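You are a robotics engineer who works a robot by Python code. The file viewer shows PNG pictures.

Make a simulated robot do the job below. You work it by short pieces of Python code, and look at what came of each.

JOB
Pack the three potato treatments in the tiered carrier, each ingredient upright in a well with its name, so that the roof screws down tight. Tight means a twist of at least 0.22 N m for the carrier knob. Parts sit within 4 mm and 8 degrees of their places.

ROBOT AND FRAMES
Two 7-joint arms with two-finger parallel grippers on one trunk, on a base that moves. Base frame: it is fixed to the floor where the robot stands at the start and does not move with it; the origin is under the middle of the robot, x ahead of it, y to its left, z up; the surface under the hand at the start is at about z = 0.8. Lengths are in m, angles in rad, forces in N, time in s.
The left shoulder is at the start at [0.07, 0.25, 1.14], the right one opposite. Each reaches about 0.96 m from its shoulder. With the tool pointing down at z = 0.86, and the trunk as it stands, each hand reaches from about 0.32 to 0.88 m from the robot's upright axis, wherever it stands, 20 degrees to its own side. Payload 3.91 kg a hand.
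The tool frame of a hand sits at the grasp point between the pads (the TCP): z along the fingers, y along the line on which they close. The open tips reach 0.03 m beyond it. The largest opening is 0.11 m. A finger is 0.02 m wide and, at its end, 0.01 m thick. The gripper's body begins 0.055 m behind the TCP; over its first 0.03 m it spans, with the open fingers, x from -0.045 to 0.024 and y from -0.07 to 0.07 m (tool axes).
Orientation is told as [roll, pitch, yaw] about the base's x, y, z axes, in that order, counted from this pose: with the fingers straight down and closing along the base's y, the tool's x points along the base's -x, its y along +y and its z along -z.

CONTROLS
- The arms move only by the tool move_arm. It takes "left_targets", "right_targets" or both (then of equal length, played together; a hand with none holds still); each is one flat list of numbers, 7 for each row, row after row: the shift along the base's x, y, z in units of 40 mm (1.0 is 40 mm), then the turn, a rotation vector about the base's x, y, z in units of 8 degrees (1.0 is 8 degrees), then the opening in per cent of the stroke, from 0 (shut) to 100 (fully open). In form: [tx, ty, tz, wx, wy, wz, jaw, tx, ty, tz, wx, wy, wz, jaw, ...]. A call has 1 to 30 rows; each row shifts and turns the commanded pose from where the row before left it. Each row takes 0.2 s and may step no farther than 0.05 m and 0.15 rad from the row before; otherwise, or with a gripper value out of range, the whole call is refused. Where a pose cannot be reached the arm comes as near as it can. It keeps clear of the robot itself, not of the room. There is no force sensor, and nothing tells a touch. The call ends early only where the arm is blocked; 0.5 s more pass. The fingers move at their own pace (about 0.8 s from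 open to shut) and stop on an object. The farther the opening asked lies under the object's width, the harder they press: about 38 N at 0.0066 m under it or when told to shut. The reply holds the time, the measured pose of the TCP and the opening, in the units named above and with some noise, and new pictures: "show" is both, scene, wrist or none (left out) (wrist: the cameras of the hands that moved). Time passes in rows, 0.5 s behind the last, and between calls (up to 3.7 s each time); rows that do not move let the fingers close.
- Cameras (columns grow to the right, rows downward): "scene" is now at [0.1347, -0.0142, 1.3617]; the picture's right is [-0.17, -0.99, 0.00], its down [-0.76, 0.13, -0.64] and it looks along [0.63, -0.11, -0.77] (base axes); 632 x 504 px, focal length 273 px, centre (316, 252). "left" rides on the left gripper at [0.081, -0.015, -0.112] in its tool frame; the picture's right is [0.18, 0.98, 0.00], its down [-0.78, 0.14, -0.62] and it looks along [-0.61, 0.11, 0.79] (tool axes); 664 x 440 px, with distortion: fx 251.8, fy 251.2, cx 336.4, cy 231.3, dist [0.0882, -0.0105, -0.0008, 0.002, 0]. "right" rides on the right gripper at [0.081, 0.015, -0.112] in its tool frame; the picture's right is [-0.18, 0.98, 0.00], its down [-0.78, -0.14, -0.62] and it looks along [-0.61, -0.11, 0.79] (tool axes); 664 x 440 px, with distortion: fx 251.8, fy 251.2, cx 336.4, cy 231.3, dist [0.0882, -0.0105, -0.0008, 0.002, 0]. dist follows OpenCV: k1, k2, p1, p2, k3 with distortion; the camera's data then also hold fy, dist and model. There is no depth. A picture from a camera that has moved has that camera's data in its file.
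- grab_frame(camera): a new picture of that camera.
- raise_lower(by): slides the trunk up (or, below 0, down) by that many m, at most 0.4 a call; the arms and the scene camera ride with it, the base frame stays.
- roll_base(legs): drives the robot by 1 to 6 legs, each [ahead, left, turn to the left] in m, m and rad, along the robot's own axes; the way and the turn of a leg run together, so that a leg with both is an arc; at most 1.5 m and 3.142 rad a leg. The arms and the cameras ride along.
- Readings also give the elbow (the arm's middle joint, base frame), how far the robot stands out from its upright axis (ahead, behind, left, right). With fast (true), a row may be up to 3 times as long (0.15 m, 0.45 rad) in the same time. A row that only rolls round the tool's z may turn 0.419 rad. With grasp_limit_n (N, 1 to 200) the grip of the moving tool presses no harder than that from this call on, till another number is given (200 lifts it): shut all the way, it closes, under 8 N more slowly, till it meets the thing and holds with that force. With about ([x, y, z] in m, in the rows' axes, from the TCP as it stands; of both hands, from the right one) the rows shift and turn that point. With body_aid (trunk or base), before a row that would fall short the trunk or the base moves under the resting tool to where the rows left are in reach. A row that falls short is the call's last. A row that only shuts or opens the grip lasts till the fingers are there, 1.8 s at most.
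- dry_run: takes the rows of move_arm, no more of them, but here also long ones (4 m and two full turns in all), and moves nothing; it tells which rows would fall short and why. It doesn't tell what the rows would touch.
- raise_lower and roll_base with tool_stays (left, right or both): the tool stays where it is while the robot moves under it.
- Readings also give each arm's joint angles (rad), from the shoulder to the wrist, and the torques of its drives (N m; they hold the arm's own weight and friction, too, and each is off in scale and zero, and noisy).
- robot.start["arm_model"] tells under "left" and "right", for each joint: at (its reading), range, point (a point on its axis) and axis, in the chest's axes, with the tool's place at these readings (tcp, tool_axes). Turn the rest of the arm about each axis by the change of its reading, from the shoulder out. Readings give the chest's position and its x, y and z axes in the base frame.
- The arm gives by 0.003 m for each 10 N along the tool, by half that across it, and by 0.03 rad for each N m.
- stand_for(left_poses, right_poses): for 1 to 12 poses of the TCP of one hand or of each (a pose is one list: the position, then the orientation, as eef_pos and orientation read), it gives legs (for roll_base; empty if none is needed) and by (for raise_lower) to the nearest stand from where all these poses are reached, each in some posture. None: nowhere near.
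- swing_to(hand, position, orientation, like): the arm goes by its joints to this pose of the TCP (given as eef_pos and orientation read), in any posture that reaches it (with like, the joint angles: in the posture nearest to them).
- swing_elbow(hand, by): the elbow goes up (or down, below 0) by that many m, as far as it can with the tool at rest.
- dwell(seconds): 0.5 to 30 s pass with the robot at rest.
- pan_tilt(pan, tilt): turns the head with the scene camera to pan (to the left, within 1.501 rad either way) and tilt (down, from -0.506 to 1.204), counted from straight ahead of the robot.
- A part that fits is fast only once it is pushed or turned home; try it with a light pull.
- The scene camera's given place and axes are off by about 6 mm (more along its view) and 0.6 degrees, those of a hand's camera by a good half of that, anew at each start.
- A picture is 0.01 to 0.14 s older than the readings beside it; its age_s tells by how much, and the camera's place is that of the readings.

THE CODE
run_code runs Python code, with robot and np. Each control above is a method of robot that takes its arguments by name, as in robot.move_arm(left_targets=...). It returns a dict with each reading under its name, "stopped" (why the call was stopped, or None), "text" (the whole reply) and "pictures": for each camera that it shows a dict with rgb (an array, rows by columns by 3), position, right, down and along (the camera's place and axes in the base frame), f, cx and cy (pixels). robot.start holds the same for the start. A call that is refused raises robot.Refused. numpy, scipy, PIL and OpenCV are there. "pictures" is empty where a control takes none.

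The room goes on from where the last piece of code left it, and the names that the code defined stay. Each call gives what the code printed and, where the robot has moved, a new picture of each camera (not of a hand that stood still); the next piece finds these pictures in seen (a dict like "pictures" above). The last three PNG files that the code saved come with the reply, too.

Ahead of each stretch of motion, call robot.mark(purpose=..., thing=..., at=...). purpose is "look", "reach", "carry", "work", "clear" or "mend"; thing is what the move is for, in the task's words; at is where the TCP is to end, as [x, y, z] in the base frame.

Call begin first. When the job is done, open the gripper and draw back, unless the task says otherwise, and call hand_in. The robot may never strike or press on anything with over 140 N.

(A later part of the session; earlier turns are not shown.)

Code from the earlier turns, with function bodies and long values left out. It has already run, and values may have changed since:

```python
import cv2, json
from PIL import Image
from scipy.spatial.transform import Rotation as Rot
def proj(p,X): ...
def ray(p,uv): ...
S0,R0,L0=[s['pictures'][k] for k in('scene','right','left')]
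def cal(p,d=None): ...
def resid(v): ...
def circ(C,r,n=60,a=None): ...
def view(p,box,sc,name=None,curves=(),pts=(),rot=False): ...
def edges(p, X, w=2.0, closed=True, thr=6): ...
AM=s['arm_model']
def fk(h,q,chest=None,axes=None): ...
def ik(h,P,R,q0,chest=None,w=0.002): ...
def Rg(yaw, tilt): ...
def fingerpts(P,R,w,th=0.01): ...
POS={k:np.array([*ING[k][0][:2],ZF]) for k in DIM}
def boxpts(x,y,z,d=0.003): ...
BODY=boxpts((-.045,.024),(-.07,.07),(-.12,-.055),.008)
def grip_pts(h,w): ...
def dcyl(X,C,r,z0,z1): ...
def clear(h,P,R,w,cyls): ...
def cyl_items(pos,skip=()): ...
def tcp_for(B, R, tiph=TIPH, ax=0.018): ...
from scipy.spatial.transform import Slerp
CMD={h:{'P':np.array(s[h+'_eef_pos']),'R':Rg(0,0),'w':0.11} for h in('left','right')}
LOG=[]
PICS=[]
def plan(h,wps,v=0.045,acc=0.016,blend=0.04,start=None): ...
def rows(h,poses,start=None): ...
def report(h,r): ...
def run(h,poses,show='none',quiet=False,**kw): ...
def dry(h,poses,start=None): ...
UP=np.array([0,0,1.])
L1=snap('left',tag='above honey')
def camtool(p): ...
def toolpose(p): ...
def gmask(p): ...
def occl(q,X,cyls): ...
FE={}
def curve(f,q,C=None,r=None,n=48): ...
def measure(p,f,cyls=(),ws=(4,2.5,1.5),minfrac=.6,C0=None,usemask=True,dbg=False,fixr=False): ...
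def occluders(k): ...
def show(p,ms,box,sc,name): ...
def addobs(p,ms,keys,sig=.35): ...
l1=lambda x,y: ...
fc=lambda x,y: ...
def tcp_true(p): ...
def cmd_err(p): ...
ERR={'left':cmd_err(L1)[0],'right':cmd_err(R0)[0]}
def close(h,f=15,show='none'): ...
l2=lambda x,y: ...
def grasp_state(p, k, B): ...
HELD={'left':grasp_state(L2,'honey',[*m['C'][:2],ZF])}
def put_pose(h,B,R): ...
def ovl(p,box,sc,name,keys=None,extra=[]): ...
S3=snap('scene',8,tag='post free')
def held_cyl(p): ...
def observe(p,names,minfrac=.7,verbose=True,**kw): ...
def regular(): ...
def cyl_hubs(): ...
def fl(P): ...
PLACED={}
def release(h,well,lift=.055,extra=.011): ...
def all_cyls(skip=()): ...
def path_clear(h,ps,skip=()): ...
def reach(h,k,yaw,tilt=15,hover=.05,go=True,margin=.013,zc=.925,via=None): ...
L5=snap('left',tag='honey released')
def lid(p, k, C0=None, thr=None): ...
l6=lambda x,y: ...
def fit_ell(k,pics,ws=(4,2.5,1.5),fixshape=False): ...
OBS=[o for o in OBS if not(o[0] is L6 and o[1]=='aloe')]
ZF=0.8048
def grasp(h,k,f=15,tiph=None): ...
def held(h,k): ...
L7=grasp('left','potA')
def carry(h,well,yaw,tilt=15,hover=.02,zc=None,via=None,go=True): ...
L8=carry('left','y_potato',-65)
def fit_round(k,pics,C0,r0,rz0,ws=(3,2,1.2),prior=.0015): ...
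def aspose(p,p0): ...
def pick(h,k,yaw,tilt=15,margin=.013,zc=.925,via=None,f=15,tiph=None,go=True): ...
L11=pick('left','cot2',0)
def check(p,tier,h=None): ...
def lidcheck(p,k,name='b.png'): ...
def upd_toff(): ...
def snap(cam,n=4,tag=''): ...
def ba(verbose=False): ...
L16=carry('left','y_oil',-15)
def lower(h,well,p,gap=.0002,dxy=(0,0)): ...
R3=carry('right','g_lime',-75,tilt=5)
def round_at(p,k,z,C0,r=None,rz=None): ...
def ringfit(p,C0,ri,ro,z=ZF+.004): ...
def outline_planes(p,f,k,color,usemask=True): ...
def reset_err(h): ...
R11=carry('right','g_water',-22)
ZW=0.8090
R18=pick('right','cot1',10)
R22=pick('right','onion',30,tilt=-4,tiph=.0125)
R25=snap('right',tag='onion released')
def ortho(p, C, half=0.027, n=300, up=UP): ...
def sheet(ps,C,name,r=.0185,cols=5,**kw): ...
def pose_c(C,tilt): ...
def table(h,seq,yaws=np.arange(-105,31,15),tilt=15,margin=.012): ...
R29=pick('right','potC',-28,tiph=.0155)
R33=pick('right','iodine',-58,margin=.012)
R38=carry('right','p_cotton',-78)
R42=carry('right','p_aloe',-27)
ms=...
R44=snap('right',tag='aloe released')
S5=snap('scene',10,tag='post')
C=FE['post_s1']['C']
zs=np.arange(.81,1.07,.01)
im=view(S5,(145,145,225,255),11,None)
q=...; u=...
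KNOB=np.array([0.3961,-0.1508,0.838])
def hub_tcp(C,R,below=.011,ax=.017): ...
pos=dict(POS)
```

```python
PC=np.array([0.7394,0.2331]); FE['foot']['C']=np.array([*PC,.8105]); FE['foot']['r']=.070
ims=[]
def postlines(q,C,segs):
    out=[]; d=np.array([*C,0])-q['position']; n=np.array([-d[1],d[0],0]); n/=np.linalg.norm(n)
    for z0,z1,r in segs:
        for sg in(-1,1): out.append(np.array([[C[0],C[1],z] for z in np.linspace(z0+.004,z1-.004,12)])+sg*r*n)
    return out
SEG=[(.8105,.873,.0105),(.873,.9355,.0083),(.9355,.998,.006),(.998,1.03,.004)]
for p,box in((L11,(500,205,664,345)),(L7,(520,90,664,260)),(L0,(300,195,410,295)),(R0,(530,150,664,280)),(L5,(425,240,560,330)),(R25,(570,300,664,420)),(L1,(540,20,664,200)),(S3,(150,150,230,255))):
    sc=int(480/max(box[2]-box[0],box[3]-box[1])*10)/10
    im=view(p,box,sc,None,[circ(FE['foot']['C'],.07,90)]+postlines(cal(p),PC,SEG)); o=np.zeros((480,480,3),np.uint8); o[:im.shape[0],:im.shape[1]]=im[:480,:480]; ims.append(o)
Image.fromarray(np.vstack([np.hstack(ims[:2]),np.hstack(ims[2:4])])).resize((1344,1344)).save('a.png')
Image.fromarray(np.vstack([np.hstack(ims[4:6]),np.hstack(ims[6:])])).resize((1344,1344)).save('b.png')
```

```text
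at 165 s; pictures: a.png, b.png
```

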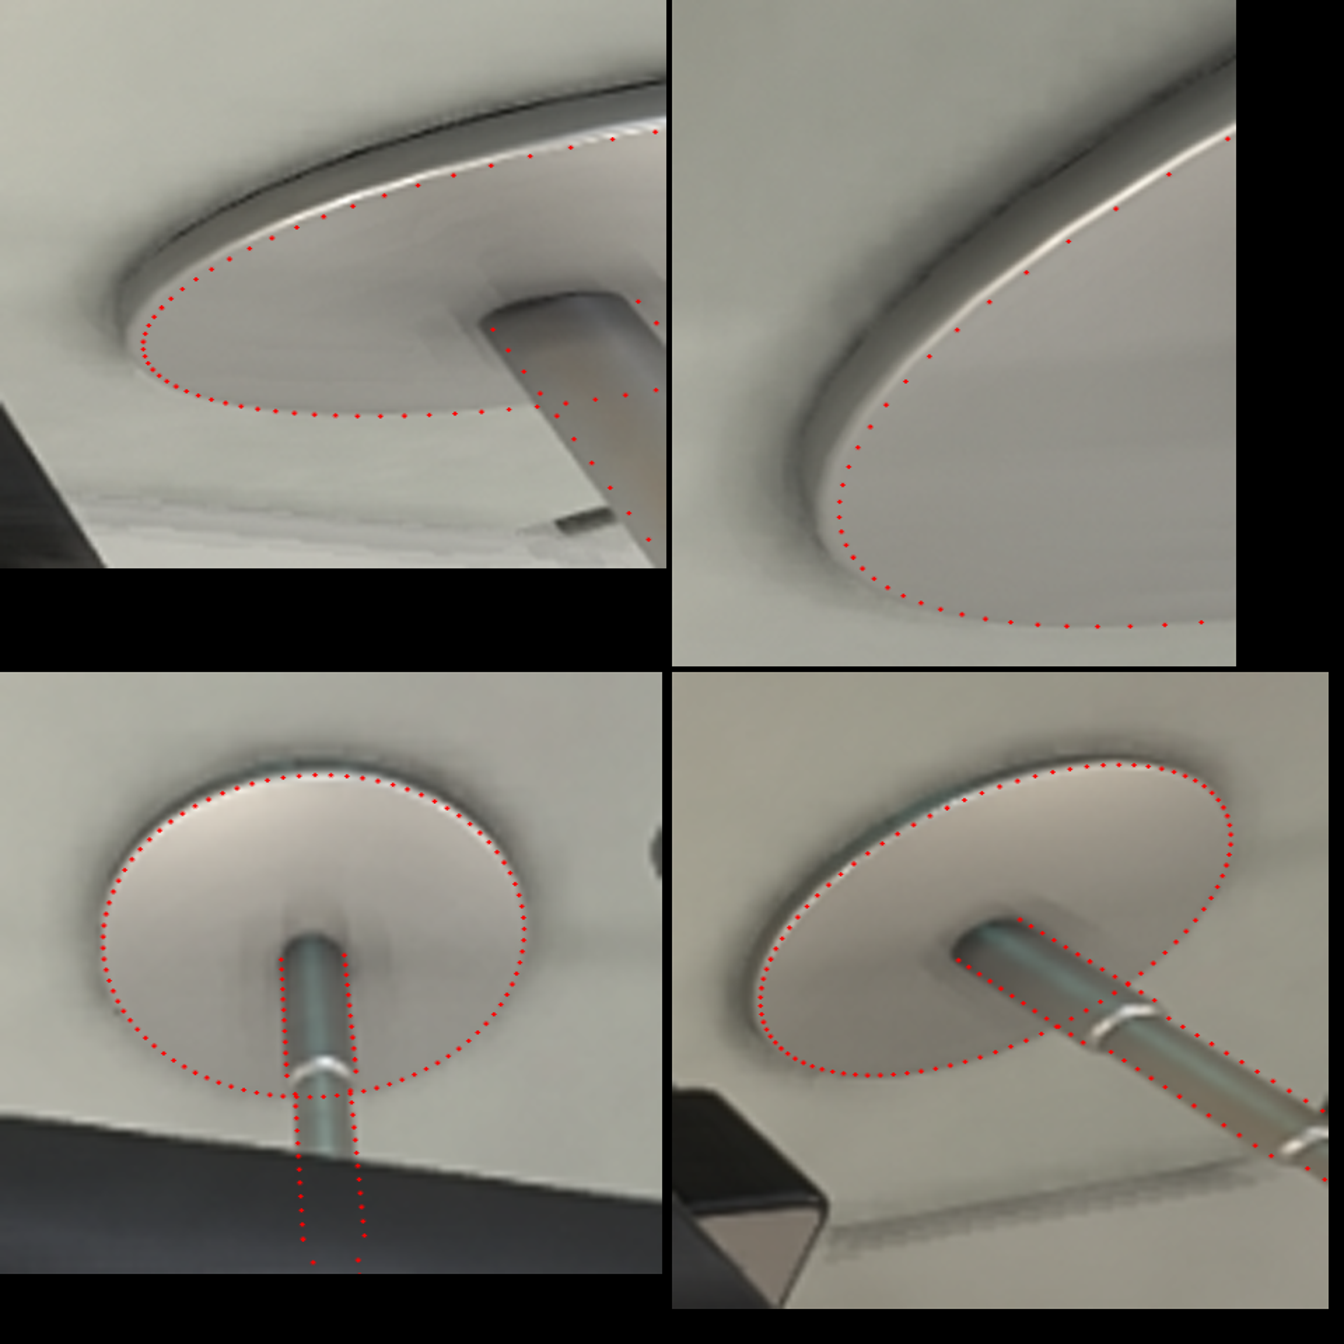

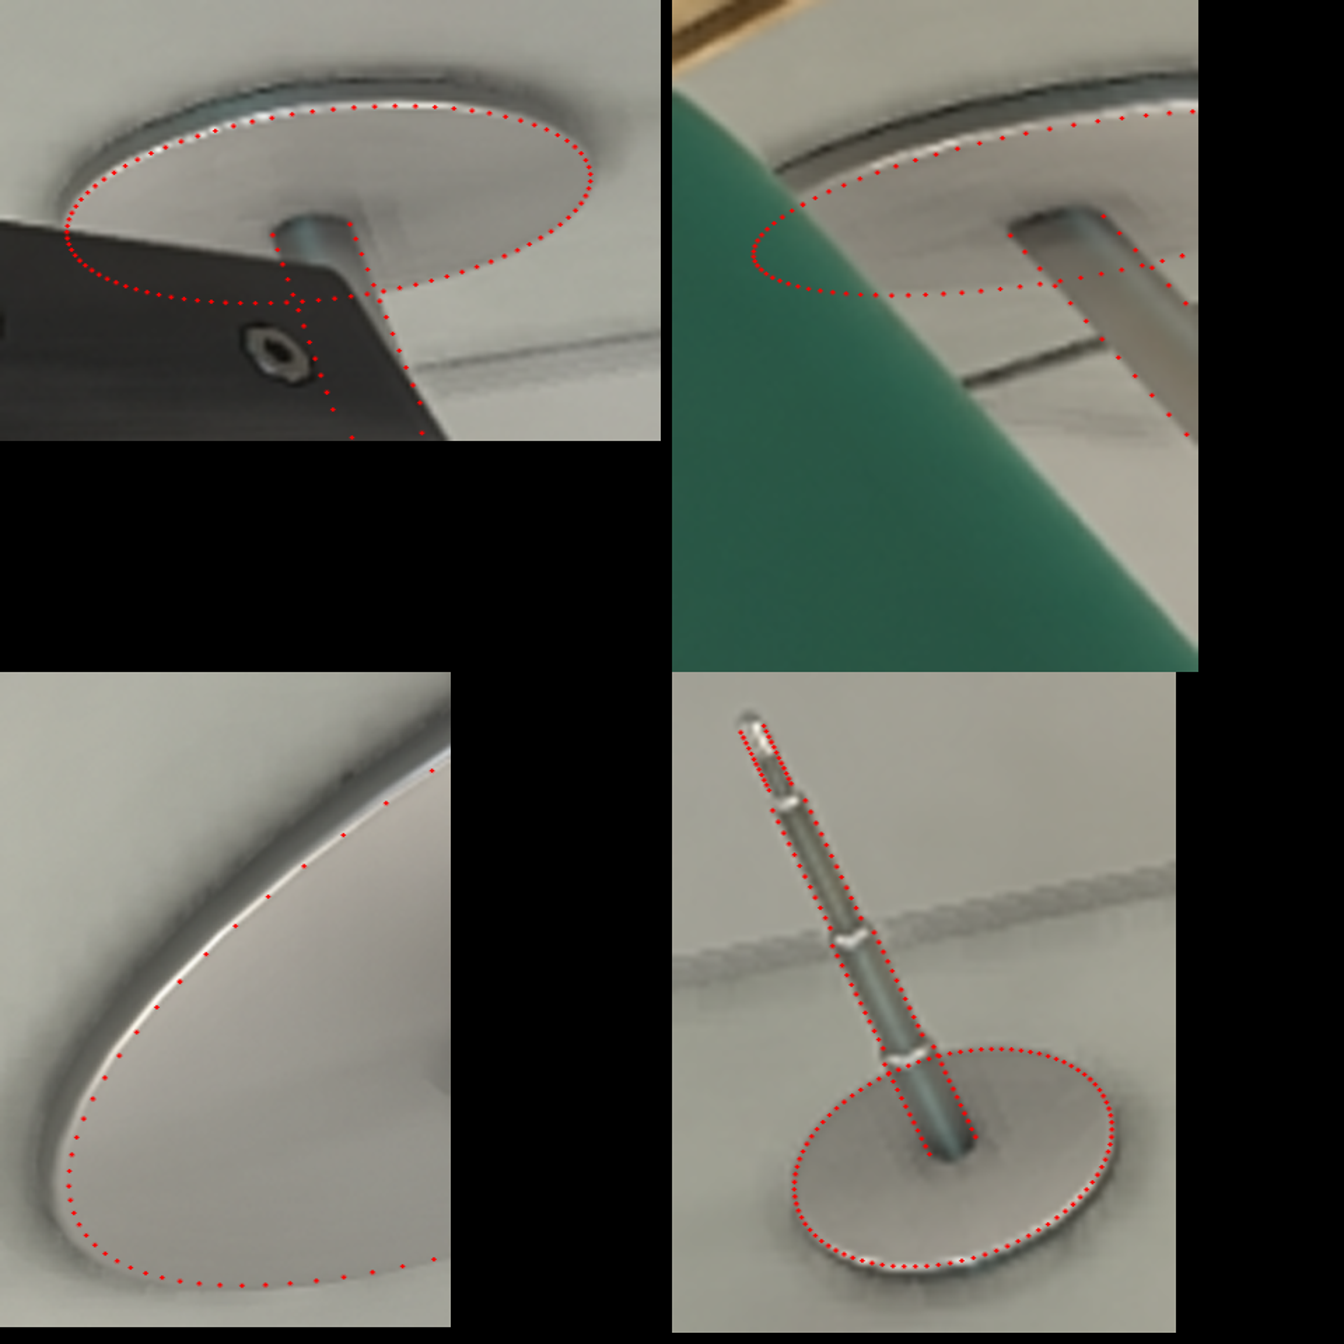

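```python
def post_view(p,C,segs,w=2.5,usemask=True,extra=()):
    # sideways offset of the post in one view, per step: (z, offset along n, radius)
    q=cal(p); d=np.array([*C,0])-q['position']; n=np.array([-d[1],d[0],0]); n/=np.linalg.norm(n); H,W=p['rgb'].shape[:2]; out=[]
    for z0,z1,r in segs:
        offs=[]
        for sg in(-1,1):
            X=np.array([[C[0],C[1],z] for z in np.linspace(z0+.006,z1-.006,16)])+sg*r*n
            if (((X-q['position'])@q['along'])/np.linalg.norm(X-q['position'],axis=1)).min()<.4: offs.append(None); continue
            uv,ok,g=edges(p,X,w,closed=False,thr=8); u0=proj(q,X); ui=np.clip(u0,0,[W-1,H-1]).astype(int)
            if usemask: ok&=gmask(p)[ui[:,1],ui[:,0]]==0
            ok&=~occl(q,X,extra)
            if ok.sum()<4: offs.append(None); continue
            D=ray(q,uv[ok]); dh=np.array([n[1],-n[0],0]); t=((np.array([*C,0])-q['position'])@dh)/(D@dh)
            offs.append(np.median((q['position']+D*t[:,None]-[*C,0])@n))
        if None not in offs: out.append(((z0+z1)/2,(offs[0]+offs[1])/2,(offs[1]-offs[0])/2))
    return n[:2],np.linalg.norm(d[:2]),out
A=[];b=[]
for p in PICS:
    if p['cam']=='scene' and p not in [] and p['tag'] not in('post free','start'): continue
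    n,dist,out=post_view(p,PC,SEG[:3],w=1.2 if p['cam']=='scene' else 2.5)
    if out:
        print(p['cam'],p['tag'],'n',n,'dist %.2f'%dist,[(round(z,2),round(o*1000,1),round(r*1000,1)) for z,o,r in out]); sg_=.0004+.001*dist
        A.append(n/sg_); b.append(np.mean([o for z,o,r in out])/sg_)
A=np.array(A); x=np.linalg.lstsq(A,np.array(b),rcond=None)[0]; print(x,np.sqrt(np.diag(np.linalg.inv(A.T@A))),A@x-b)
for t,p in(('green',R11),('green',R3),('yellow',L16),('yellow',L8),('pink',R42),('pink',R38)):
    m=measure(p,FE[t+'_hub'],[],ws=(3,1.5,1)); r0={'green':.0115,'yellow':.009,'pink':.0065}[t]
    mb=measure(p,dict(C=m['C']-UP*.001,r=r0,kind='c'),[],ws=(4,2,1)); print(t,'bore r',mb['r'],mb['C']-m['C'])
```

```text
scene start n [-0.3766  0.9264] dist 0.66 [(0.84, np.float64(-0.3), np.float64(10.9)), (0.9, np.float64(-0.3), np.float64(8.2)), (0.97, np.float64(-0.0), np.float64(5.9))]
left start n [-0.2735  0.9619] dist 0.33 [(0.84, np.float64(-0.2), np.float64(10.7))]
right start n [-0.7662  0.6426] dist 0.56 [(0.84, np.float64(-0.8), np.float64(10.9)), (0.9, np.float64(-0.9), np.float64(8.4))]
scene post free n [-0.3756  0.9268] dist 0.66 [(0.84, np.float64(-0.4), np.float64(10.8)), (0.9, np.float64(-0.2), np.float64(8.3)), (0.97, np.float64(-0.2), np.float64(5.7))]
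right onion released n [-0.926   0.3775] dist 0.71 [(0.84, np.float64(0.3), np.float64(10.8))]
[ 0.0001 -0.0003] [0.0012 0.0008] [-0.0858 -0.1003  0.5993 -0.0354 -0.475 ]
green bore r 0.011692109232333067 [-0.    -0.    -0.001]
green bore r 0.011699712117156008 [ 0.    -0.    -0.001]
yellow bore r 0.009092467548147862 [-0.     0.    -0.001]
yellow bore r 0.009124734122482062 [-0.      0.0001 -0.001 ]
pink bore r 0.006679076359348235 [-0.    -0.    -0.001]
pink bore r 0.00661647776956409 [-0.     0.    -0.001]
at 165 s; pictures: none, as the robot has not moved
```

```python
PC=np.array([.7399,.2328]); reset_err('left'); print(ERR)
FE['egg']['r']=.0195
L19=pick('left','egg',-38,tilt=35,tiph=.021)
```

```text
{'left': array([-0.0018,  0.0013,  0.0017]), 'right': array([-0.0014, -0.0009,  0.001 ])}
grasp clearance (np.float64(0.09152077847417649), 'cot1') path (np.float64(0.022841315749815183), 'oil')
15 every row is in reach
left t 169.9 stopped None P [ 0.7644 -0.2103  0.8501] dP mm [-2.   0.8  1.5] dR [ 0.0042  0.0067 -0.0013] w 0.0409 
   q [1.351, -0.206, -1.56, 0.747, 1.161, -0.874, 0.391] elb [0.4466, 0.1503, 1.0616] chest [0.0045, -0.0023, 1.1417] base [0.0018, -0.0006, -0.002]
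err (array([-0.0024,  0.0009,  0.0022]), array([ 0.0042,  0.0061, -0.0014]))
in hand d mm [ 4.  -3.5  0. ] r 0.0210 inl 0.62
tool y offset mm 0.5
at 170 s; pictures: scene, left, a.png
```

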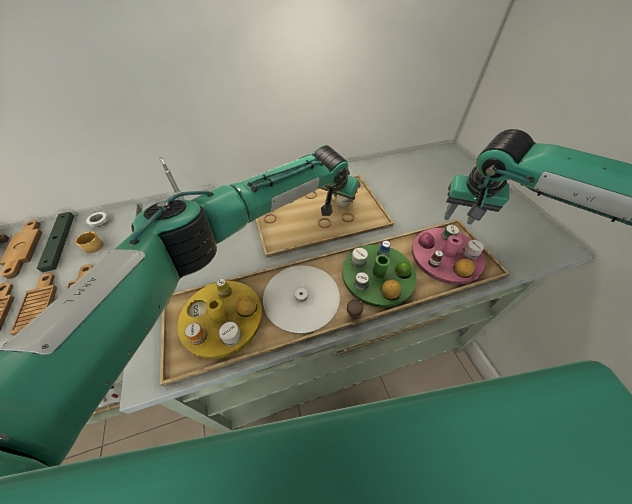

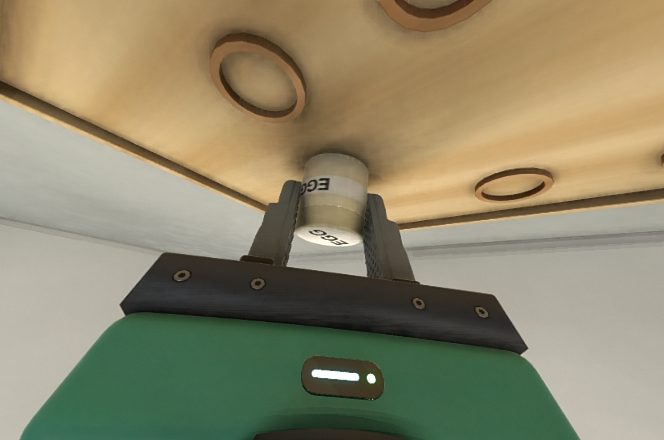

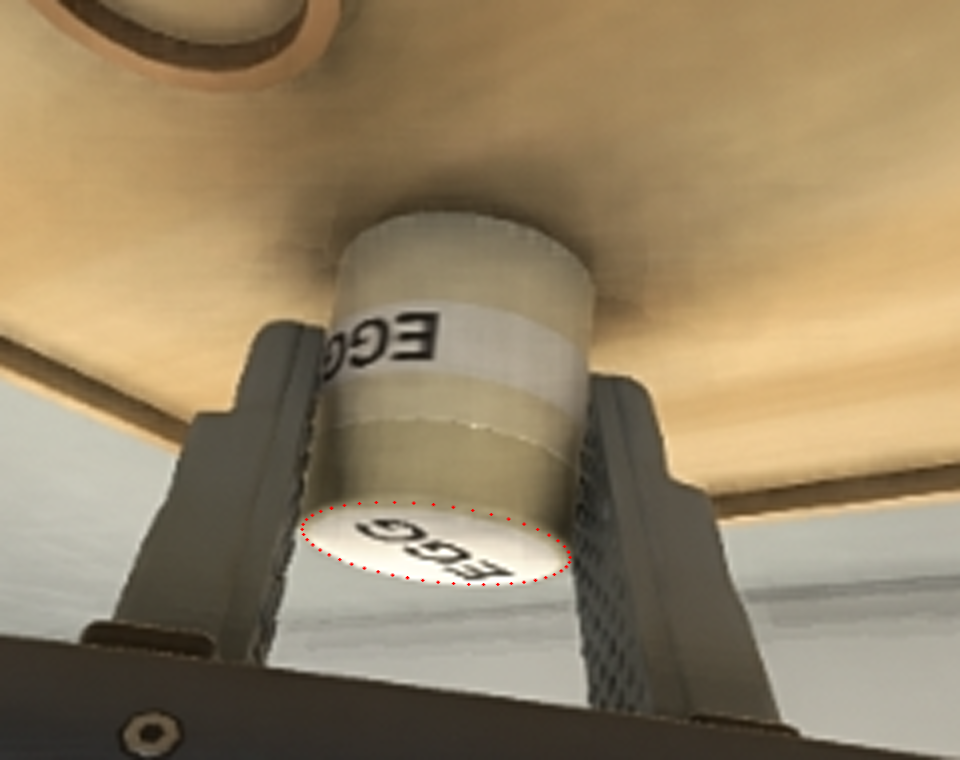

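```python
Pt,Rt=tcp_true(L19); C=FE['egg']['C'].copy(); C=C-Rt[:,1]*(Rt.T@(C-Pt))[1]
HELD['left']=grasp_state(L19,'egg',[C[0],C[1],ZF]); HELD['left']['c']=Rt.T@(C-Pt); print(C,HELD['left'])
rings={'lime':np.array([0.7010,-0.2129,0.8092]),'potC':np.array([0.8263,-0.1213,0.8092])}
for k,Cr in rings.items():
    for p in(R33,R22,R18,R29,L19):
        m=measure(p,dict(C=Cr,r=.0155,kind='c'),[],ws=(3,1.5,1),minfrac=.9)
        if m: print(k,p['tag'],np.round((m['C']-Cr)*1000,1),round(m['r'],4),round(m['inl'],2))
_=view(L19,(280,135,390,260),9,'a.png',[circ([C[0],C[1],ZF+.0018],.0206,50),circ(C,.0192,50)])
```

```text
[ 0.7723 -0.2167  0.8514] {'k': 'egg', 'b': array([0.0175, 0.    , 0.0439]), 'up': array([-0.5675, -0.0005, -0.8234]), 'c': array([-0.009 , -0.    ,  0.0055])}
lime iodine held [ 0.5 -0.9  0. ] 0.0171 0.62
lime onion held [-0.1 -0.6  0. ] 0.0159 0.58
lime cot1 held [-0.5 -0.8  0. ] 0.0162 0.33
lime egg held [0.2 0.9 0. ] 0.0149 0.67
potC iodine held [ 0.3 -0.9  0. ] 0.0157 0.94
potC potC held [ 1.1 -0.6  0. ] 0.0153 0.27
potC egg held [ 0.5 -0.6  0. ] 0.0172 0.58
at 170 s; pictures: a.png
```

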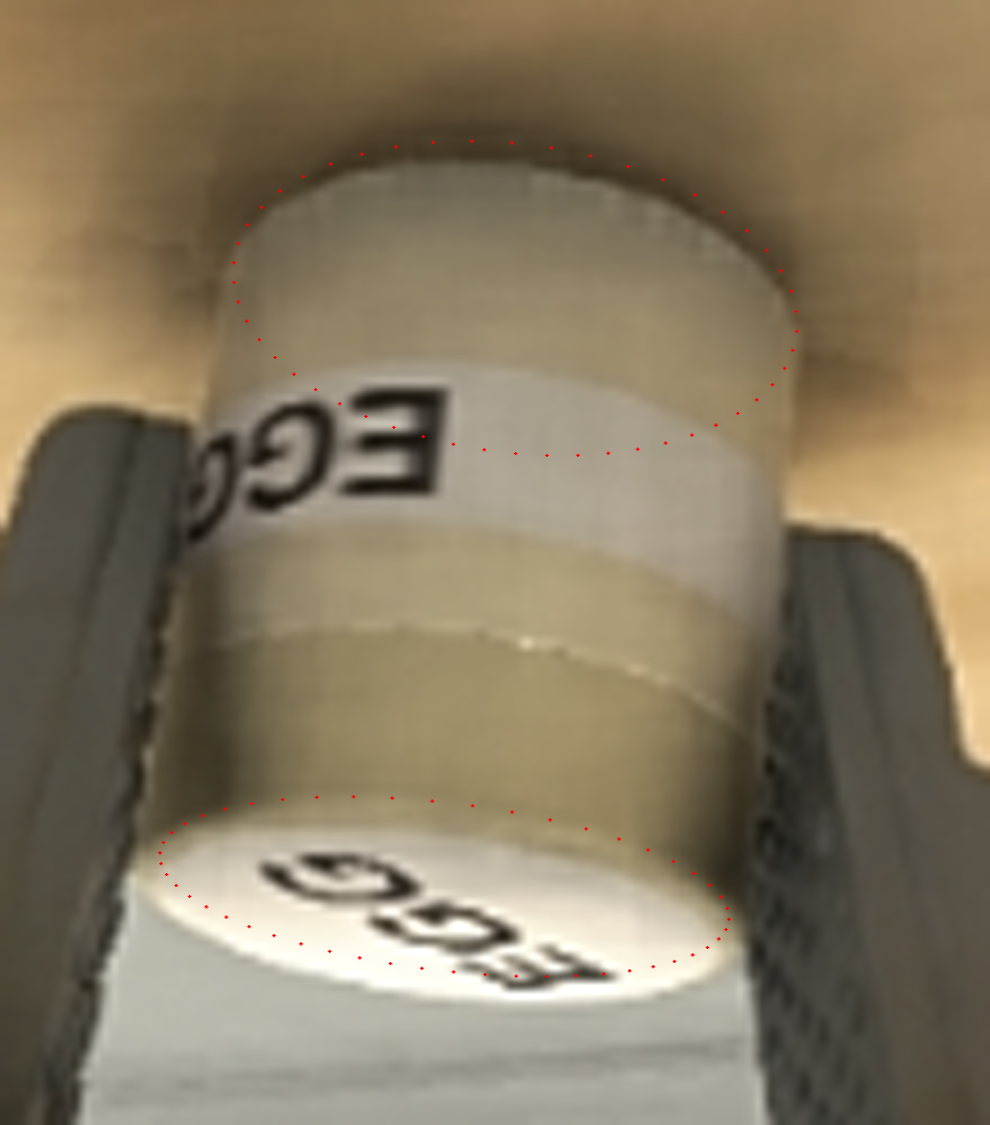

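```python
reset_err('left')
L20=carry('left','y_egg',-108,tilt=35)
if L20: ms=check(L20,'yellow')
```

```text
put clearance (np.float64(0.01524221207751358), 'honey') load on way 0.0201 hand on way (np.float64(0.02004861160460886), 'honey')
17 every row is in reach
left t 174.3 stopped None P [0.4687 0.206  0.8753] dP mm [-0.4  0.8  2. ] dR [0.0038 0.0057 0.0044] w 0.0409 
   q [1.194, 1.08, -1.41, 2.014, 1.869, -1.162, -1.084] elb [0.265, 0.592, 1.0649] chest [0.0043, 0.0002, 1.1407] base [0.0018, -0.0006, -0.002]
err (array([-0.0011,  0.0006,  0.0022]), array([0.0033, 0.0054, 0.0046]))
  yellow     d mm [-1.5 -2.7] r 0.0909 (0.0900) e 0.12 inl 0.53
  y_egg      d mm [-0.9 -0.3] r 0.0217 (0.0226) e 0.17 inl 0.48
at 174 s; pictures: scene, left, a.png
```

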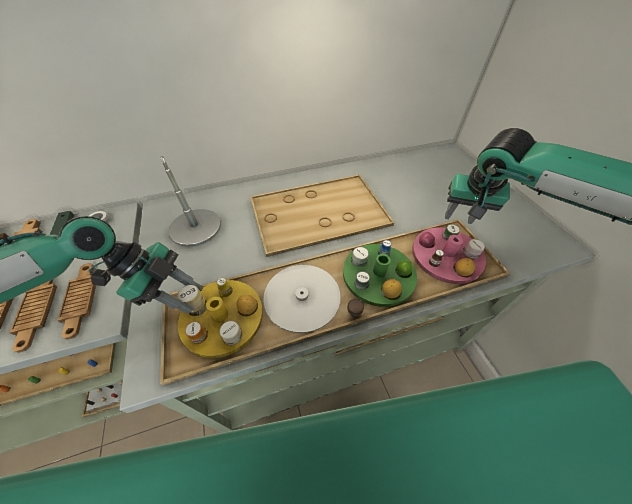

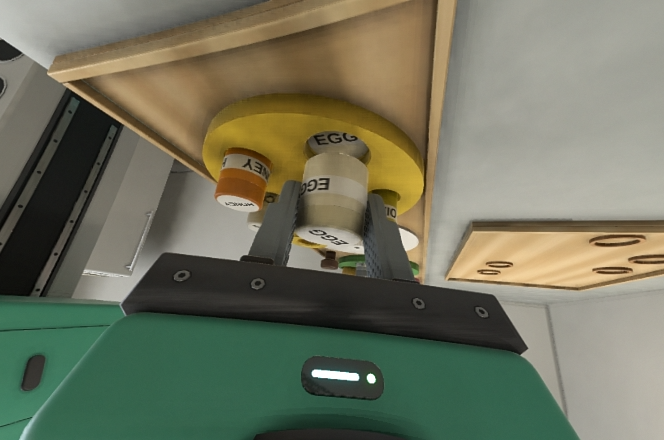

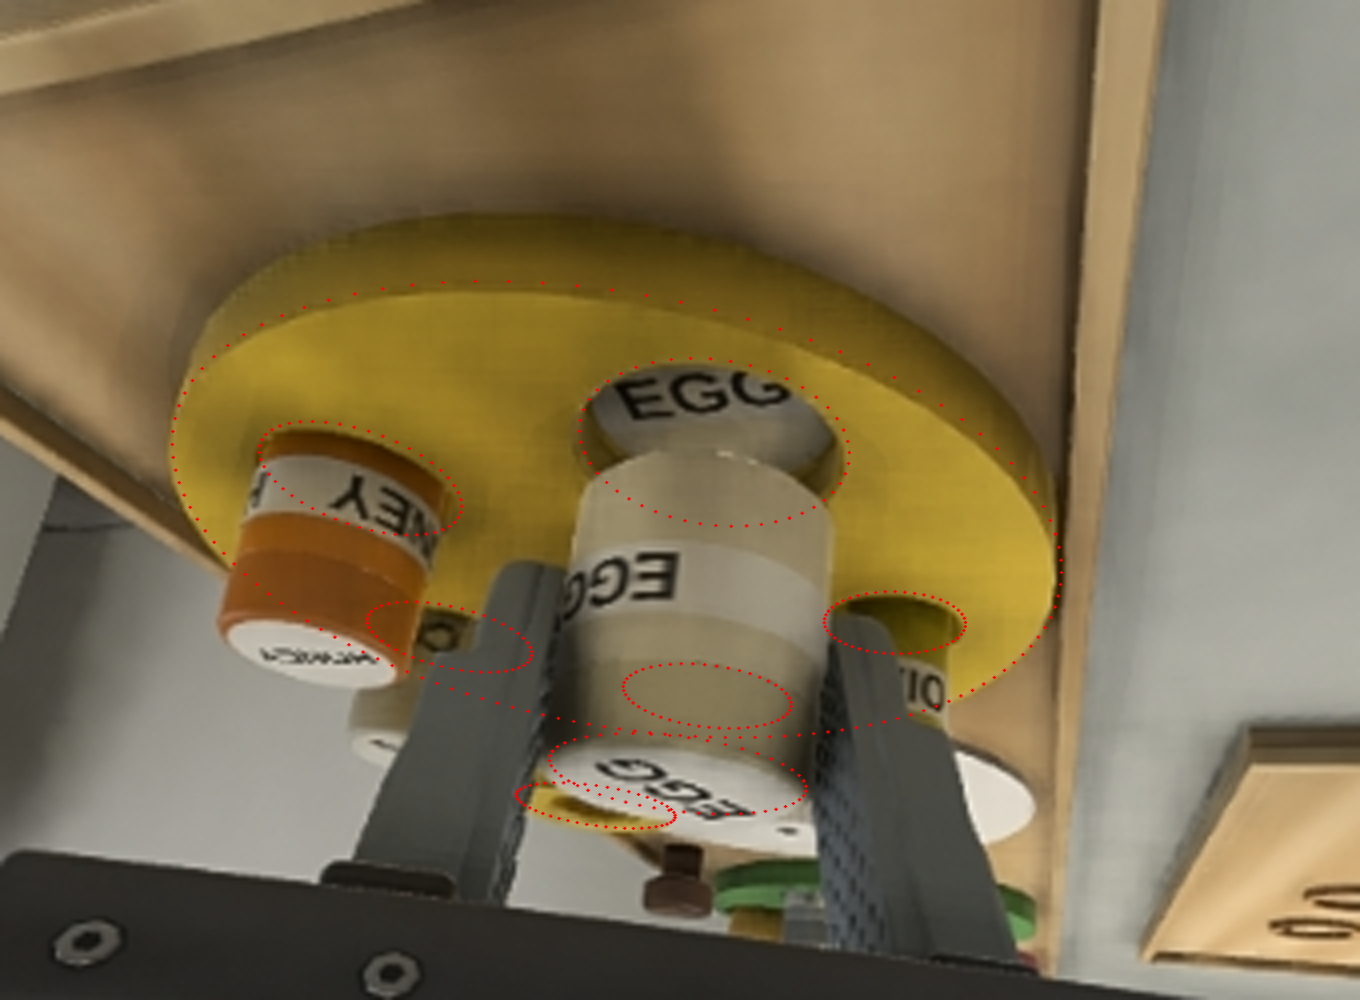

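```python
m=measure(L19,dict(FE['egg'],r=.02),[],ws=(4,2,1.2),usemask=False); OBS.append((L19,'egg',m['uv'],.8))
addobs(L20,ms,['yellow'],.6); OBS+= [(L20,'tray_nr',(445.5,280),1.2),(L20,'tray_nl',(472.5,229),1.5)]
ba(['yellow','egg','green','post_s1']); regular()
Pt,Rt=tcp_true(L19); C=FE['egg']['C'].copy(); C=C-Rt[:,1]*(Rt.T@(C-Pt))[1]
HELD['left']=grasp_state(L19,'egg',[C[0],C[1],ZF]); HELD['left']['c']=Rt.T@(C-Pt)
ms=check(L20,'yellow')
```

```text
scene [ 0.0021 -0.0004 -0.0106 -0.0031 -0.0003  0.0001] sd [0.0017 0.0014 0.0009 0.002  0.0023 0.0013]
left [ 0.0024 -0.0026 -0.0032  0.0017  0.0015 -0.0052] sd [0.0004 0.0006 0.0006 0.0016 0.0013 0.0012]
right [ 0.0026  0.003   0.0047 -0.001  -0.0022  0.0013] sd [0.0003 0.0006 0.0005 0.0014 0.001  0.0009]
tool shift {'left': array([-0.0001,  0.0001, -0.0002]), 'right': array([-0.0003, -0.0001, -0.    ])} finger [-0.0004  0.001  -0.0004] rms 0.46
egg        [ 0.7727 -0.2162  0.852 ] [0.4 0.6 0.8]
green      [ 0.487  -0.2381  0.8193] [0.3 0.3 0.7]
post_s1    [0.7392 0.2331 0.8731] [1.4 1.1 1.6]
yellow     [0.4365 0.1438 0.8193] [0.3 0.3 0.7]
outliers [('above honey', 'tray_nl', array([1. , 2.9])), ('cot2 held', 'tray_nl', array([ 1.2, -2.3])), ('cot3 over well', 'pink_hub', array([-0.7,  2.4]))]
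green [ 0.487  -0.2381  0.8193] rho 0.0589 phase -171.9 [0.4 0.4 0.5 0.4]
pink [ 0.5156 -0.4361  0.819 ] rho 0.0589 phase -171.8 [0.7 1.2 0.6 1.  0.7]
yellow [0.4365 0.1438 0.8193] rho 0.0591 phase -81.5 [0.2 0.2 0.2 0.1 0.3]
  yellow     d mm [-0.9 -1.8] r 0.0905 (0.0900) e 0.12 inl 0.53
  y_egg      d mm [-0.4  0.3] r 0.0217 (0.0226) e 0.18 inl 0.46
at 174 s; pictures: a.png
```

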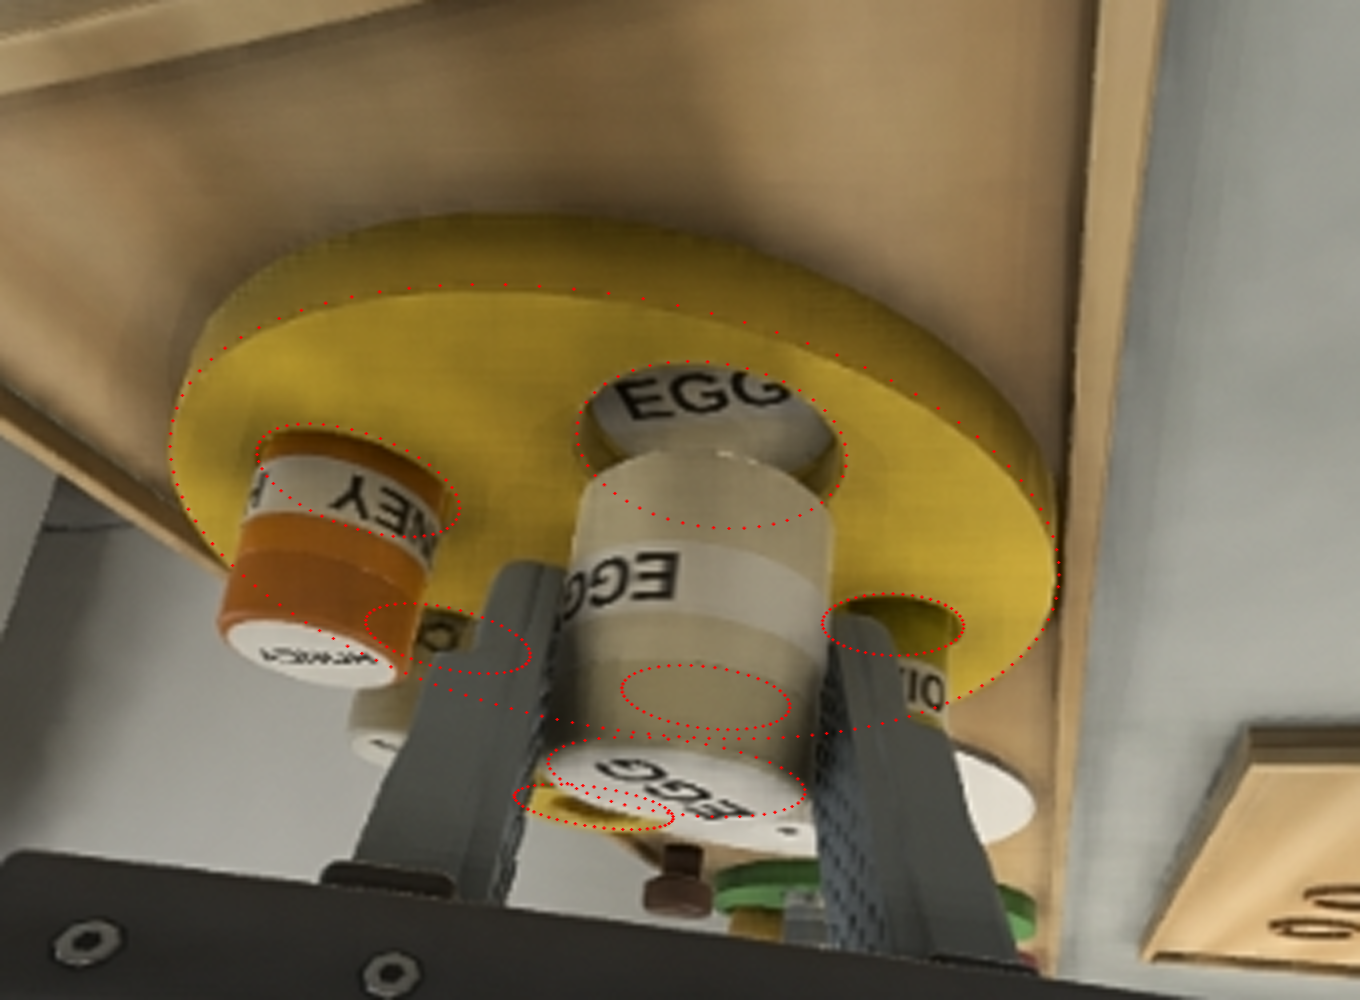

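```python
L21=lower('left','y_egg',L20)
release('left','y_egg',lift=.06); L22=snap('left',tag='egg released'); lidcheck(L22,'egg')
S6=snap('scene',8,tag='all filled')
m=observe(L22,['yellow','yellow_hub'],.5,ws=(3,1.5,1)); addobs(L22,m,list(m),.6)
cs=[curve(dict(FE[k],C=POS[k]+UP*(FE[k]['C'][2]-ZF)),cal(S6)) for k in PLACED]
_=view(S6,(160,215,500,370),4.4,'c.png',cs)
```

```text
move mm [ -0.8   0.6 -20.3] held higher by 0.0
left t 175.3 stopped None P [0.4659 0.2064 0.8536] dP mm [-2.4  0.7  0.6] dR [0.0038 0.0057 0.0044] w 0.0409 
   q [1.157, 1.075, -1.422, 2.002, 1.843, -1.136, -1.105] elb [0.2614, 0.5913, 1.059] chest [0.0044, 0.0003, 1.1407] base [0.0018, -0.0006, -0.002]
base vs well mm [-1.7  0.3 -0.6]
egg lid vs expected mm [-1.9 -0.1  0. ] r 0.0192 inl 0.85
  yellow     d mm [-1.  -0.7] r 0.0900 (0.0900) e 0.11 inl 0.57
  yellow_hub d mm [-1.  -0.5] r 0.0164 (0.0165) e 0.01 inl 0.92
at 177 s; pictures: scene, left, b.png, c.png
```

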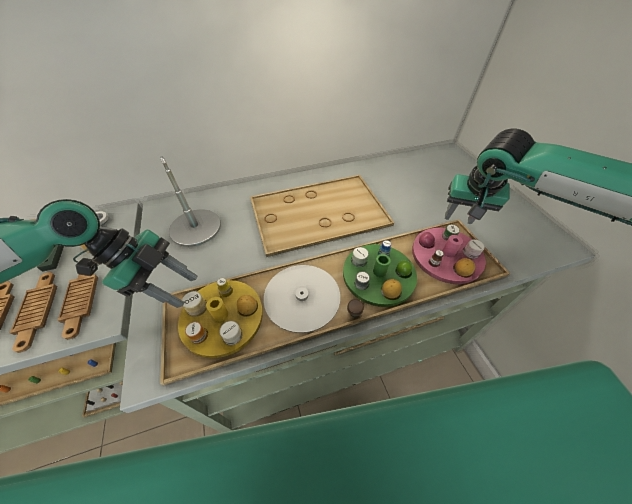

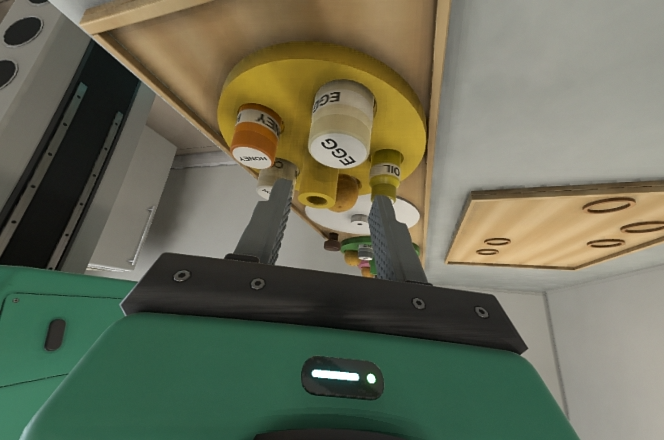

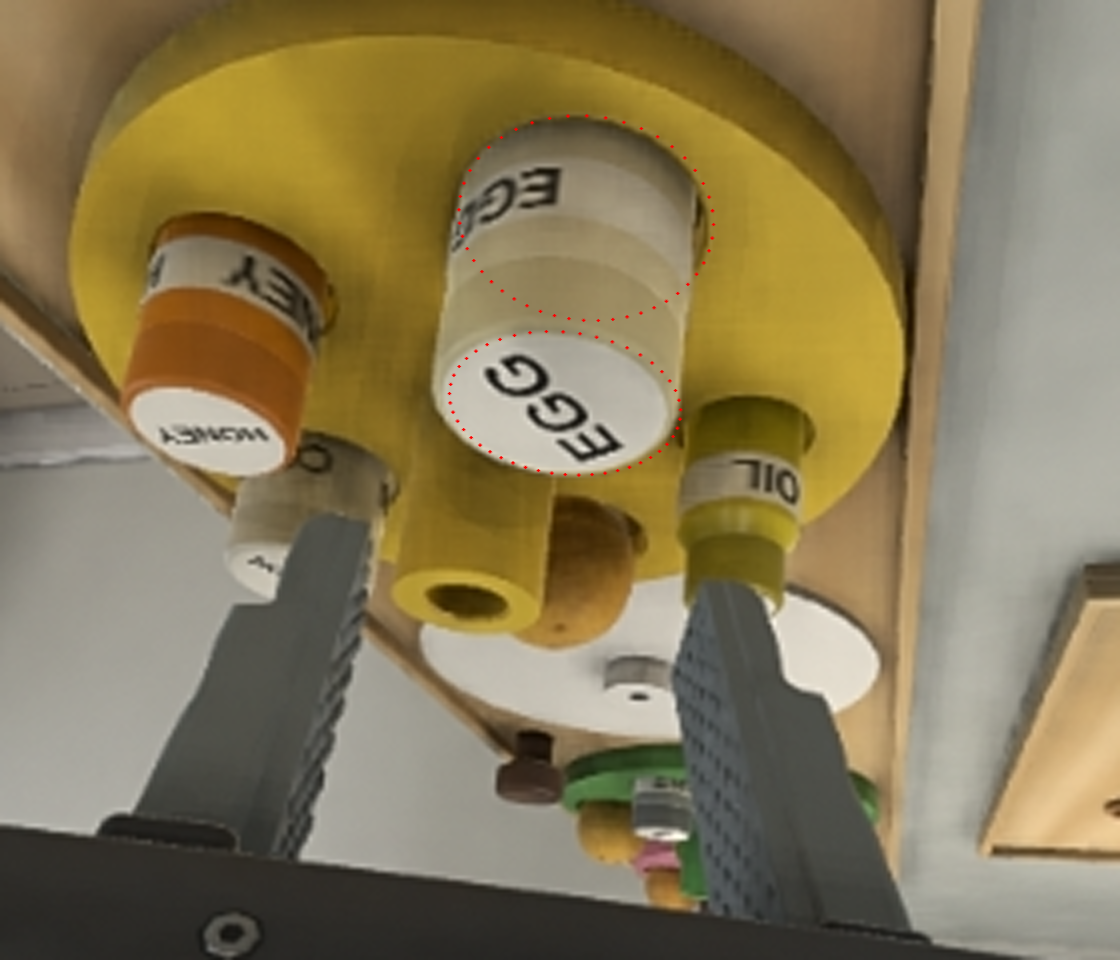

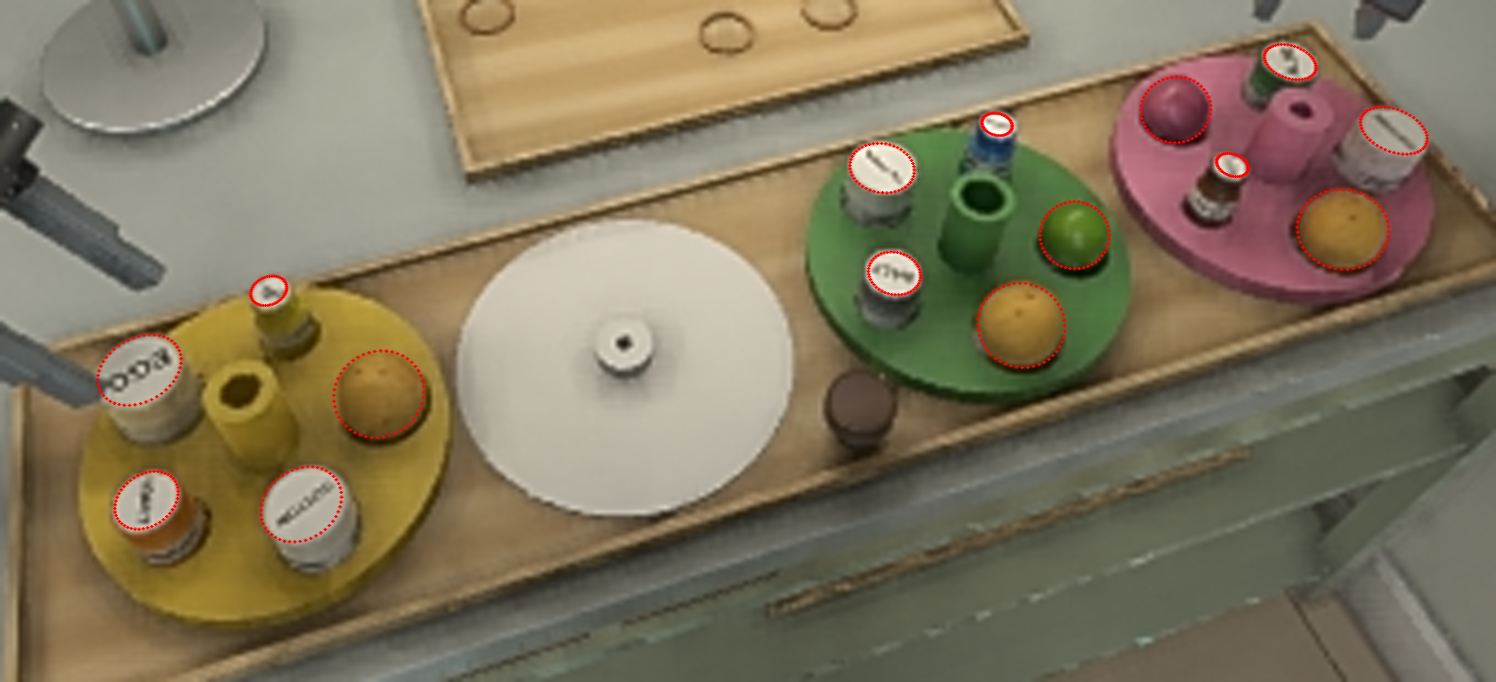

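```python
ba(['yellow','green','green_hub']); regular()
ZB=0.8055; HT=0.0625; ZFOOT=0.8108
def hub_cyls(t): return {**cyl_items(POS),**{k:v for k,v in cyl_hubs().items() if k!=t+'_hub' and k[:-4] not in ONPOST},'knob':(KNOB,.018,.8,.839)}
ONPOST=[]
reset_err('left')
Rgr=Rg(-25,48); Pg=hub_tcp(FE['green_hub']['C'],Rgr)
off=np.array([*(PC-FE['green']['C'][:2]),0])
chain=[dict(P=Pg+UP*.06,R=Rgr,w=.044),dict(P=Pg,R=Rgr,w=.044),dict(P=Pg+UP*.1,R=Rgr,w=0),dict(P=Pg+off*.5+UP*.235,R=Rgr,w=0),dict(P=Pg+off+UP*.24,R=Rgr,w=0),dict(P=Pg+off+UP*.12,R=Rgr,w=0),dict(P=Pg+off+UP*.005,R=Rgr,w=0)]
dry('left',chain)
q=np.array(LOG[-1][2]['left_joint angles'])
for c_ in chain:
    q,e=ik('left',c_['P'],c_['R'],q); print(q,round(e,4),fk('left',q)[2][3])
P0=CMD['left']['P']; P=Pg-ERR['left']
ps=plan('left',[dict(P=np.array([P0[0],P0[1]-.05,.935]),b=.02),dict(P=np.array([P[0],P[1],.935]),R=Rgr,w=.044,b=.03),dict(P=P+UP*.042,v=.03)])
cy=hub_cyls('none'); print(min(clear('left',p['P'],p['R'],p['w'],cy) for p in ps)); dry('left',ps)
```

```text
scene [ 0.002  -0.0004 -0.0107 -0.0032 -0.0003  0.    ] sd [0.0017 0.0014 0.0009 0.002  0.0023 0.0013]
left [ 0.0025 -0.0026 -0.0034  0.0017  0.0017 -0.0053] sd [0.0004 0.0006 0.0005 0.0016 0.0013 0.0012]
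right [ 0.0026  0.003   0.0047 -0.0009 -0.0022  0.0012] sd [0.0003 0.0006 0.0005 0.0014 0.001  0.0009]
tool shift {'left': array([-0.0001,  0.0001, -0.0002]), 'right': array([-0.0003, -0.    , -0.    ])} finger [-0.0004  0.001  -0.0005] rms 0.46
green      [ 0.487  -0.238   0.8193] [0.3 0.3 0.7]
green_hub  [ 0.4869 -0.238   0.868 ] [0.2 0.2 0.7]
yellow     [0.4364 0.1439 0.8194] [0.3 0.3 0.6]
outliers [('above honey', 'tray_nl', array([1. , 2.8])), ('cot3 over well', 'pink_hub', array([-0.7,  2.4]))]
green [ 0.487  -0.238   0.8193] rho 0.0589 phase -171.9 [0.4 0.4 0.5 0.4]
pink [ 0.5156 -0.4361  0.8191] rho 0.0589 phase -171.8 [0.7 1.2 0.6 1.  0.7]
yellow [0.4364 0.1439 0.8194] rho 0.0591 phase -81.5 [0.2 0.2 0.2 0.1 0.3]
7 every row is in reach
[ 0.9429 -0.159  -1.3245  1.7931  0.1835 -1.6679  1.0883] 0.0001 [0.3903 0.167  0.9146]
[ 0.8764 -0.1219 -1.4003  1.7463  0.1161 -1.5644  1.1274] 0.0 [0.3758 0.1813 0.8909]
[ 0.9913 -0.1886 -1.2696  1.8108  0.2277 -1.7333  1.0646] 0.0 [0.3993 0.1558 0.9327]
[ 1.1299  0.2589 -0.8071  1.9885  0.652  -1.7392  0.7121] 0.0 [0.4292 0.3379 0.9869]
[ 1.0698  0.5936 -0.5232  1.6925  0.9308 -1.4859  0.1964] 0.0 [0.3744 0.4649 0.9942]
[ 0.8463  0.6221 -0.5461  1.7206  0.8463 -1.2865  0.1721] 0.0 [0.3297 0.4742 0.9343]
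[ 0.6739  0.6127 -0.5797  1.6566  0.7656 -1.0748  0.1254] 0.0 [0.2916 0.4706 0.8907]
(np.float64(0.015489762272656197), 'green_hub')
16 every row is in reach
at 177 s; pictures: scene
```

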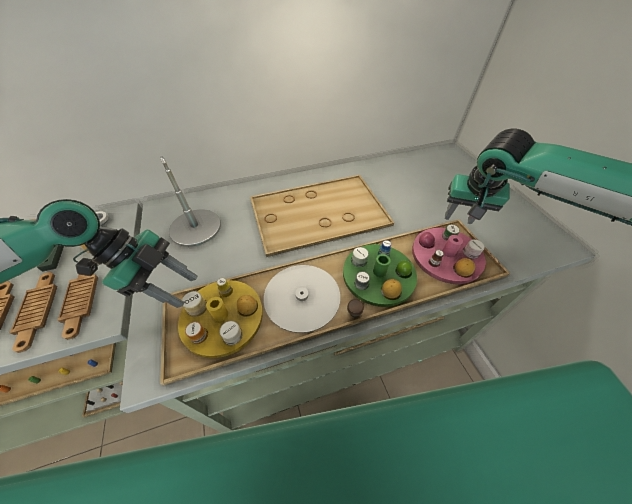

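```python
def ik_step(h,q,P,R,W=None,q_ref=None,gain=0.0,it=6):
    lo,hi=np.array(AM[h]['range']).T; q=np.array(q,float)
    for _ in range(it):
        p,r,pts=fk(h,q); e=np.r_[P-p,Rot.from_matrix(R@r.T).as_rotvec()]; J=np.zeros((6,7))
        for i in range(7):
            d=np.zeros(7); d[i]=1e-5; p2,r2,_=fk(h,q+d); J[:,i]=np.r_[p2-p,Rot.from_matrix(r2@r.T).as_rotvec()]/1e-5
        Jp=np.linalg.pinv(J); dq=Jp@e
        if q_ref is not None: dq+=gain*(np.eye(7)-Jp@J)@(q_ref-q)
        q=np.clip(q+dq,lo,hi)
    return q
def sim(h,q,a,b,n=10,**kw):
    sl=Slerp([0,1],Rot.from_matrix([a['R'],b['R']]))
    for t in np.linspace(0,1,n+1)[1:]: q=ik_step(h,q,a['P']*(1-t)+b['P']*t,sl(t).as_matrix(),it=3,**kw)
    return q
LL=[(c_,rd) for h,c_,rd in LOG if h=='left']
for (a,ra),(b,rb_) in zip(LL[:-1],LL[1:]):
    if np.linalg.norm(a['P']-b['P'])<.1: continue
    q=sim('left',ra['left_joint angles'],a,b); print('pinv elbow',fk('left',q)[2][3],'real',rb_['left_elbow'],'from',ra['left_elbow'][2],'q3',round(q[2],2),rb_['left_joint angles'][2])
q=np.array(LL[-1][1]['left_joint angles']); a=CMD['left']
for b in chain:
    q=sim('left',q,a,b); a=b; print(q,fk('left',q)[2][3])
```

```text
pinv elbow [0.2791 0.5848 1.075 ] real [0.2753, 0.5869, 1.065] from 1.0529 q3 -1.52 -1.466
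pinv elbow [0.4591 0.3201 1.0761] real [0.4575, 0.3269, 1.0756] from 1.0855 q3 -1.43 -1.421
pinv elbow [0.3682 0.5028 1.0546] real [0.3648, 0.5035, 1.0493] from 1.0492 q3 -1.52 -1.487
pinv elbow [0.4567 0.2731 1.0384] real [0.4588, 0.2789, 1.0481] from 1.0659 q3 -1.45 -1.487
pinv elbow [0.3902 0.4546 1.0146] real [0.4087, 0.4528, 1.0765] from 1.0481 q3 -1.49 -1.674
pinv elbow [0.464  0.2124 1.0781] real [0.4652, 0.2235, 1.0731] from 1.0941 q3 -1.58 -1.552
pinv elbow [0.3729 0.5079 1.0964] real [0.3705, 0.5123, 1.0919] from 1.0731 q3 -1.66 -1.637
pinv elbow [0.4452 0.1376 1.0554] real [0.4466, 0.1503, 1.0616] from 1.111 q3 -1.56 -1.56
pinv elbow [0.2684 0.5917 1.0773] real [0.265, 0.592, 1.0649] from 1.0616 q3 -1.49 -1.41
[ 1.1651 -0.1227 -1.49    1.7931  0.3736 -1.6018  1.3198] [0.4335 0.1808 0.9867]
[ 1.0952 -0.1039 -1.5764  1.7463  0.2902 -1.5167  1.3575] [0.4221 0.1881 0.9596]
[ 1.2134 -0.1391 -1.4281  1.8108  0.4294 -1.6549  1.295 ] [0.4398 0.1745 1.0059]
[ 1.351   0.4124 -1.0711  1.9885  0.8284 -1.5508  0.9177] [0.4369 0.3937 1.0688]
[ 1.2873  0.787  -0.9103  1.6924  1.1272 -1.2497  0.3407] [0.3555 0.5216 1.0706]
[ 1.0907  0.8188 -0.9623  1.7206  1.0022 -1.0552  0.3606] [0.3286 0.5304 1.0193]
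[ 0.9259  0.8012 -1.0136  1.6565  0.8759 -0.8624  0.3639] [0.3089 0.525  0.9747]
at 177 s; pictures: none, as the robot has not moved
```

```python
Rgr=Rg(-30,46); Pg=hub_tcp(FE['green_hub']['C'],Rgr); P=Pg-ERR['left']
ps=plan('left',[dict(P=np.array([P0[0],P0[1]-.05,.938]),b=.02),dict(P=np.array([P[0],P[1],.938]),R=Rgr,w=.044,b=.03),dict(P=P+UP*.045,v=.03)])
cy=hub_cyls('none'); print(min(clear('left',p['P'],p['R'],p['w'],cy) for p in ps),clear('left',Pg,Rgr,.044,hub_cyls('green')))
q=sim('left',np.array(LL[-1][1]['left_joint angles']),CMD['left'],ps[-1]); print(fk('left',q)[2][3])
if 'every row' in dry('left',ps)['text']:
    robot.mark(purpose='reach',thing='green tier',at=fl(Pg)); run('left',ps)
    L23=snap('left',tag='above green hub'); print(cmd_err(L23))
    m=observe(L23,['green','green_hub'],.45,ws=(3,1.5,1))
    _=ovl(L23,(160,40,500,290),4,'a.png',['green','green_hub'])
```

```text
(np.float64(0.01824286419221218), 'green_hub') (np.float64(0.006435141192712612), 'cot1')
[0.4334 0.1929 0.9817]
15 every row is in reach
left t 181.2 stopped None P [ 0.4771 -0.2302  0.9128] dP mm [-1.   2.9  0.5] dR [0.002  0.0021 0.0013] w 0.0443 
   q [1.197, -0.084, -1.522, 1.805, 0.447, -1.51, 1.29] elb [0.4401, 0.1963, 0.9944] chest [0.0041, -0.0025, 1.1386] base [0.0018, -0.0006, -0.002]
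(array([-0.001 ,  0.0025,  0.0011]), array([0.0008, 0.0023, 0.0003]))
  green_hub  d mm [-0.   0.1] r 0.0166 (0.0165) e 0.11 inl 0.88
at 181 s; pictures: scene, left, a.png
```

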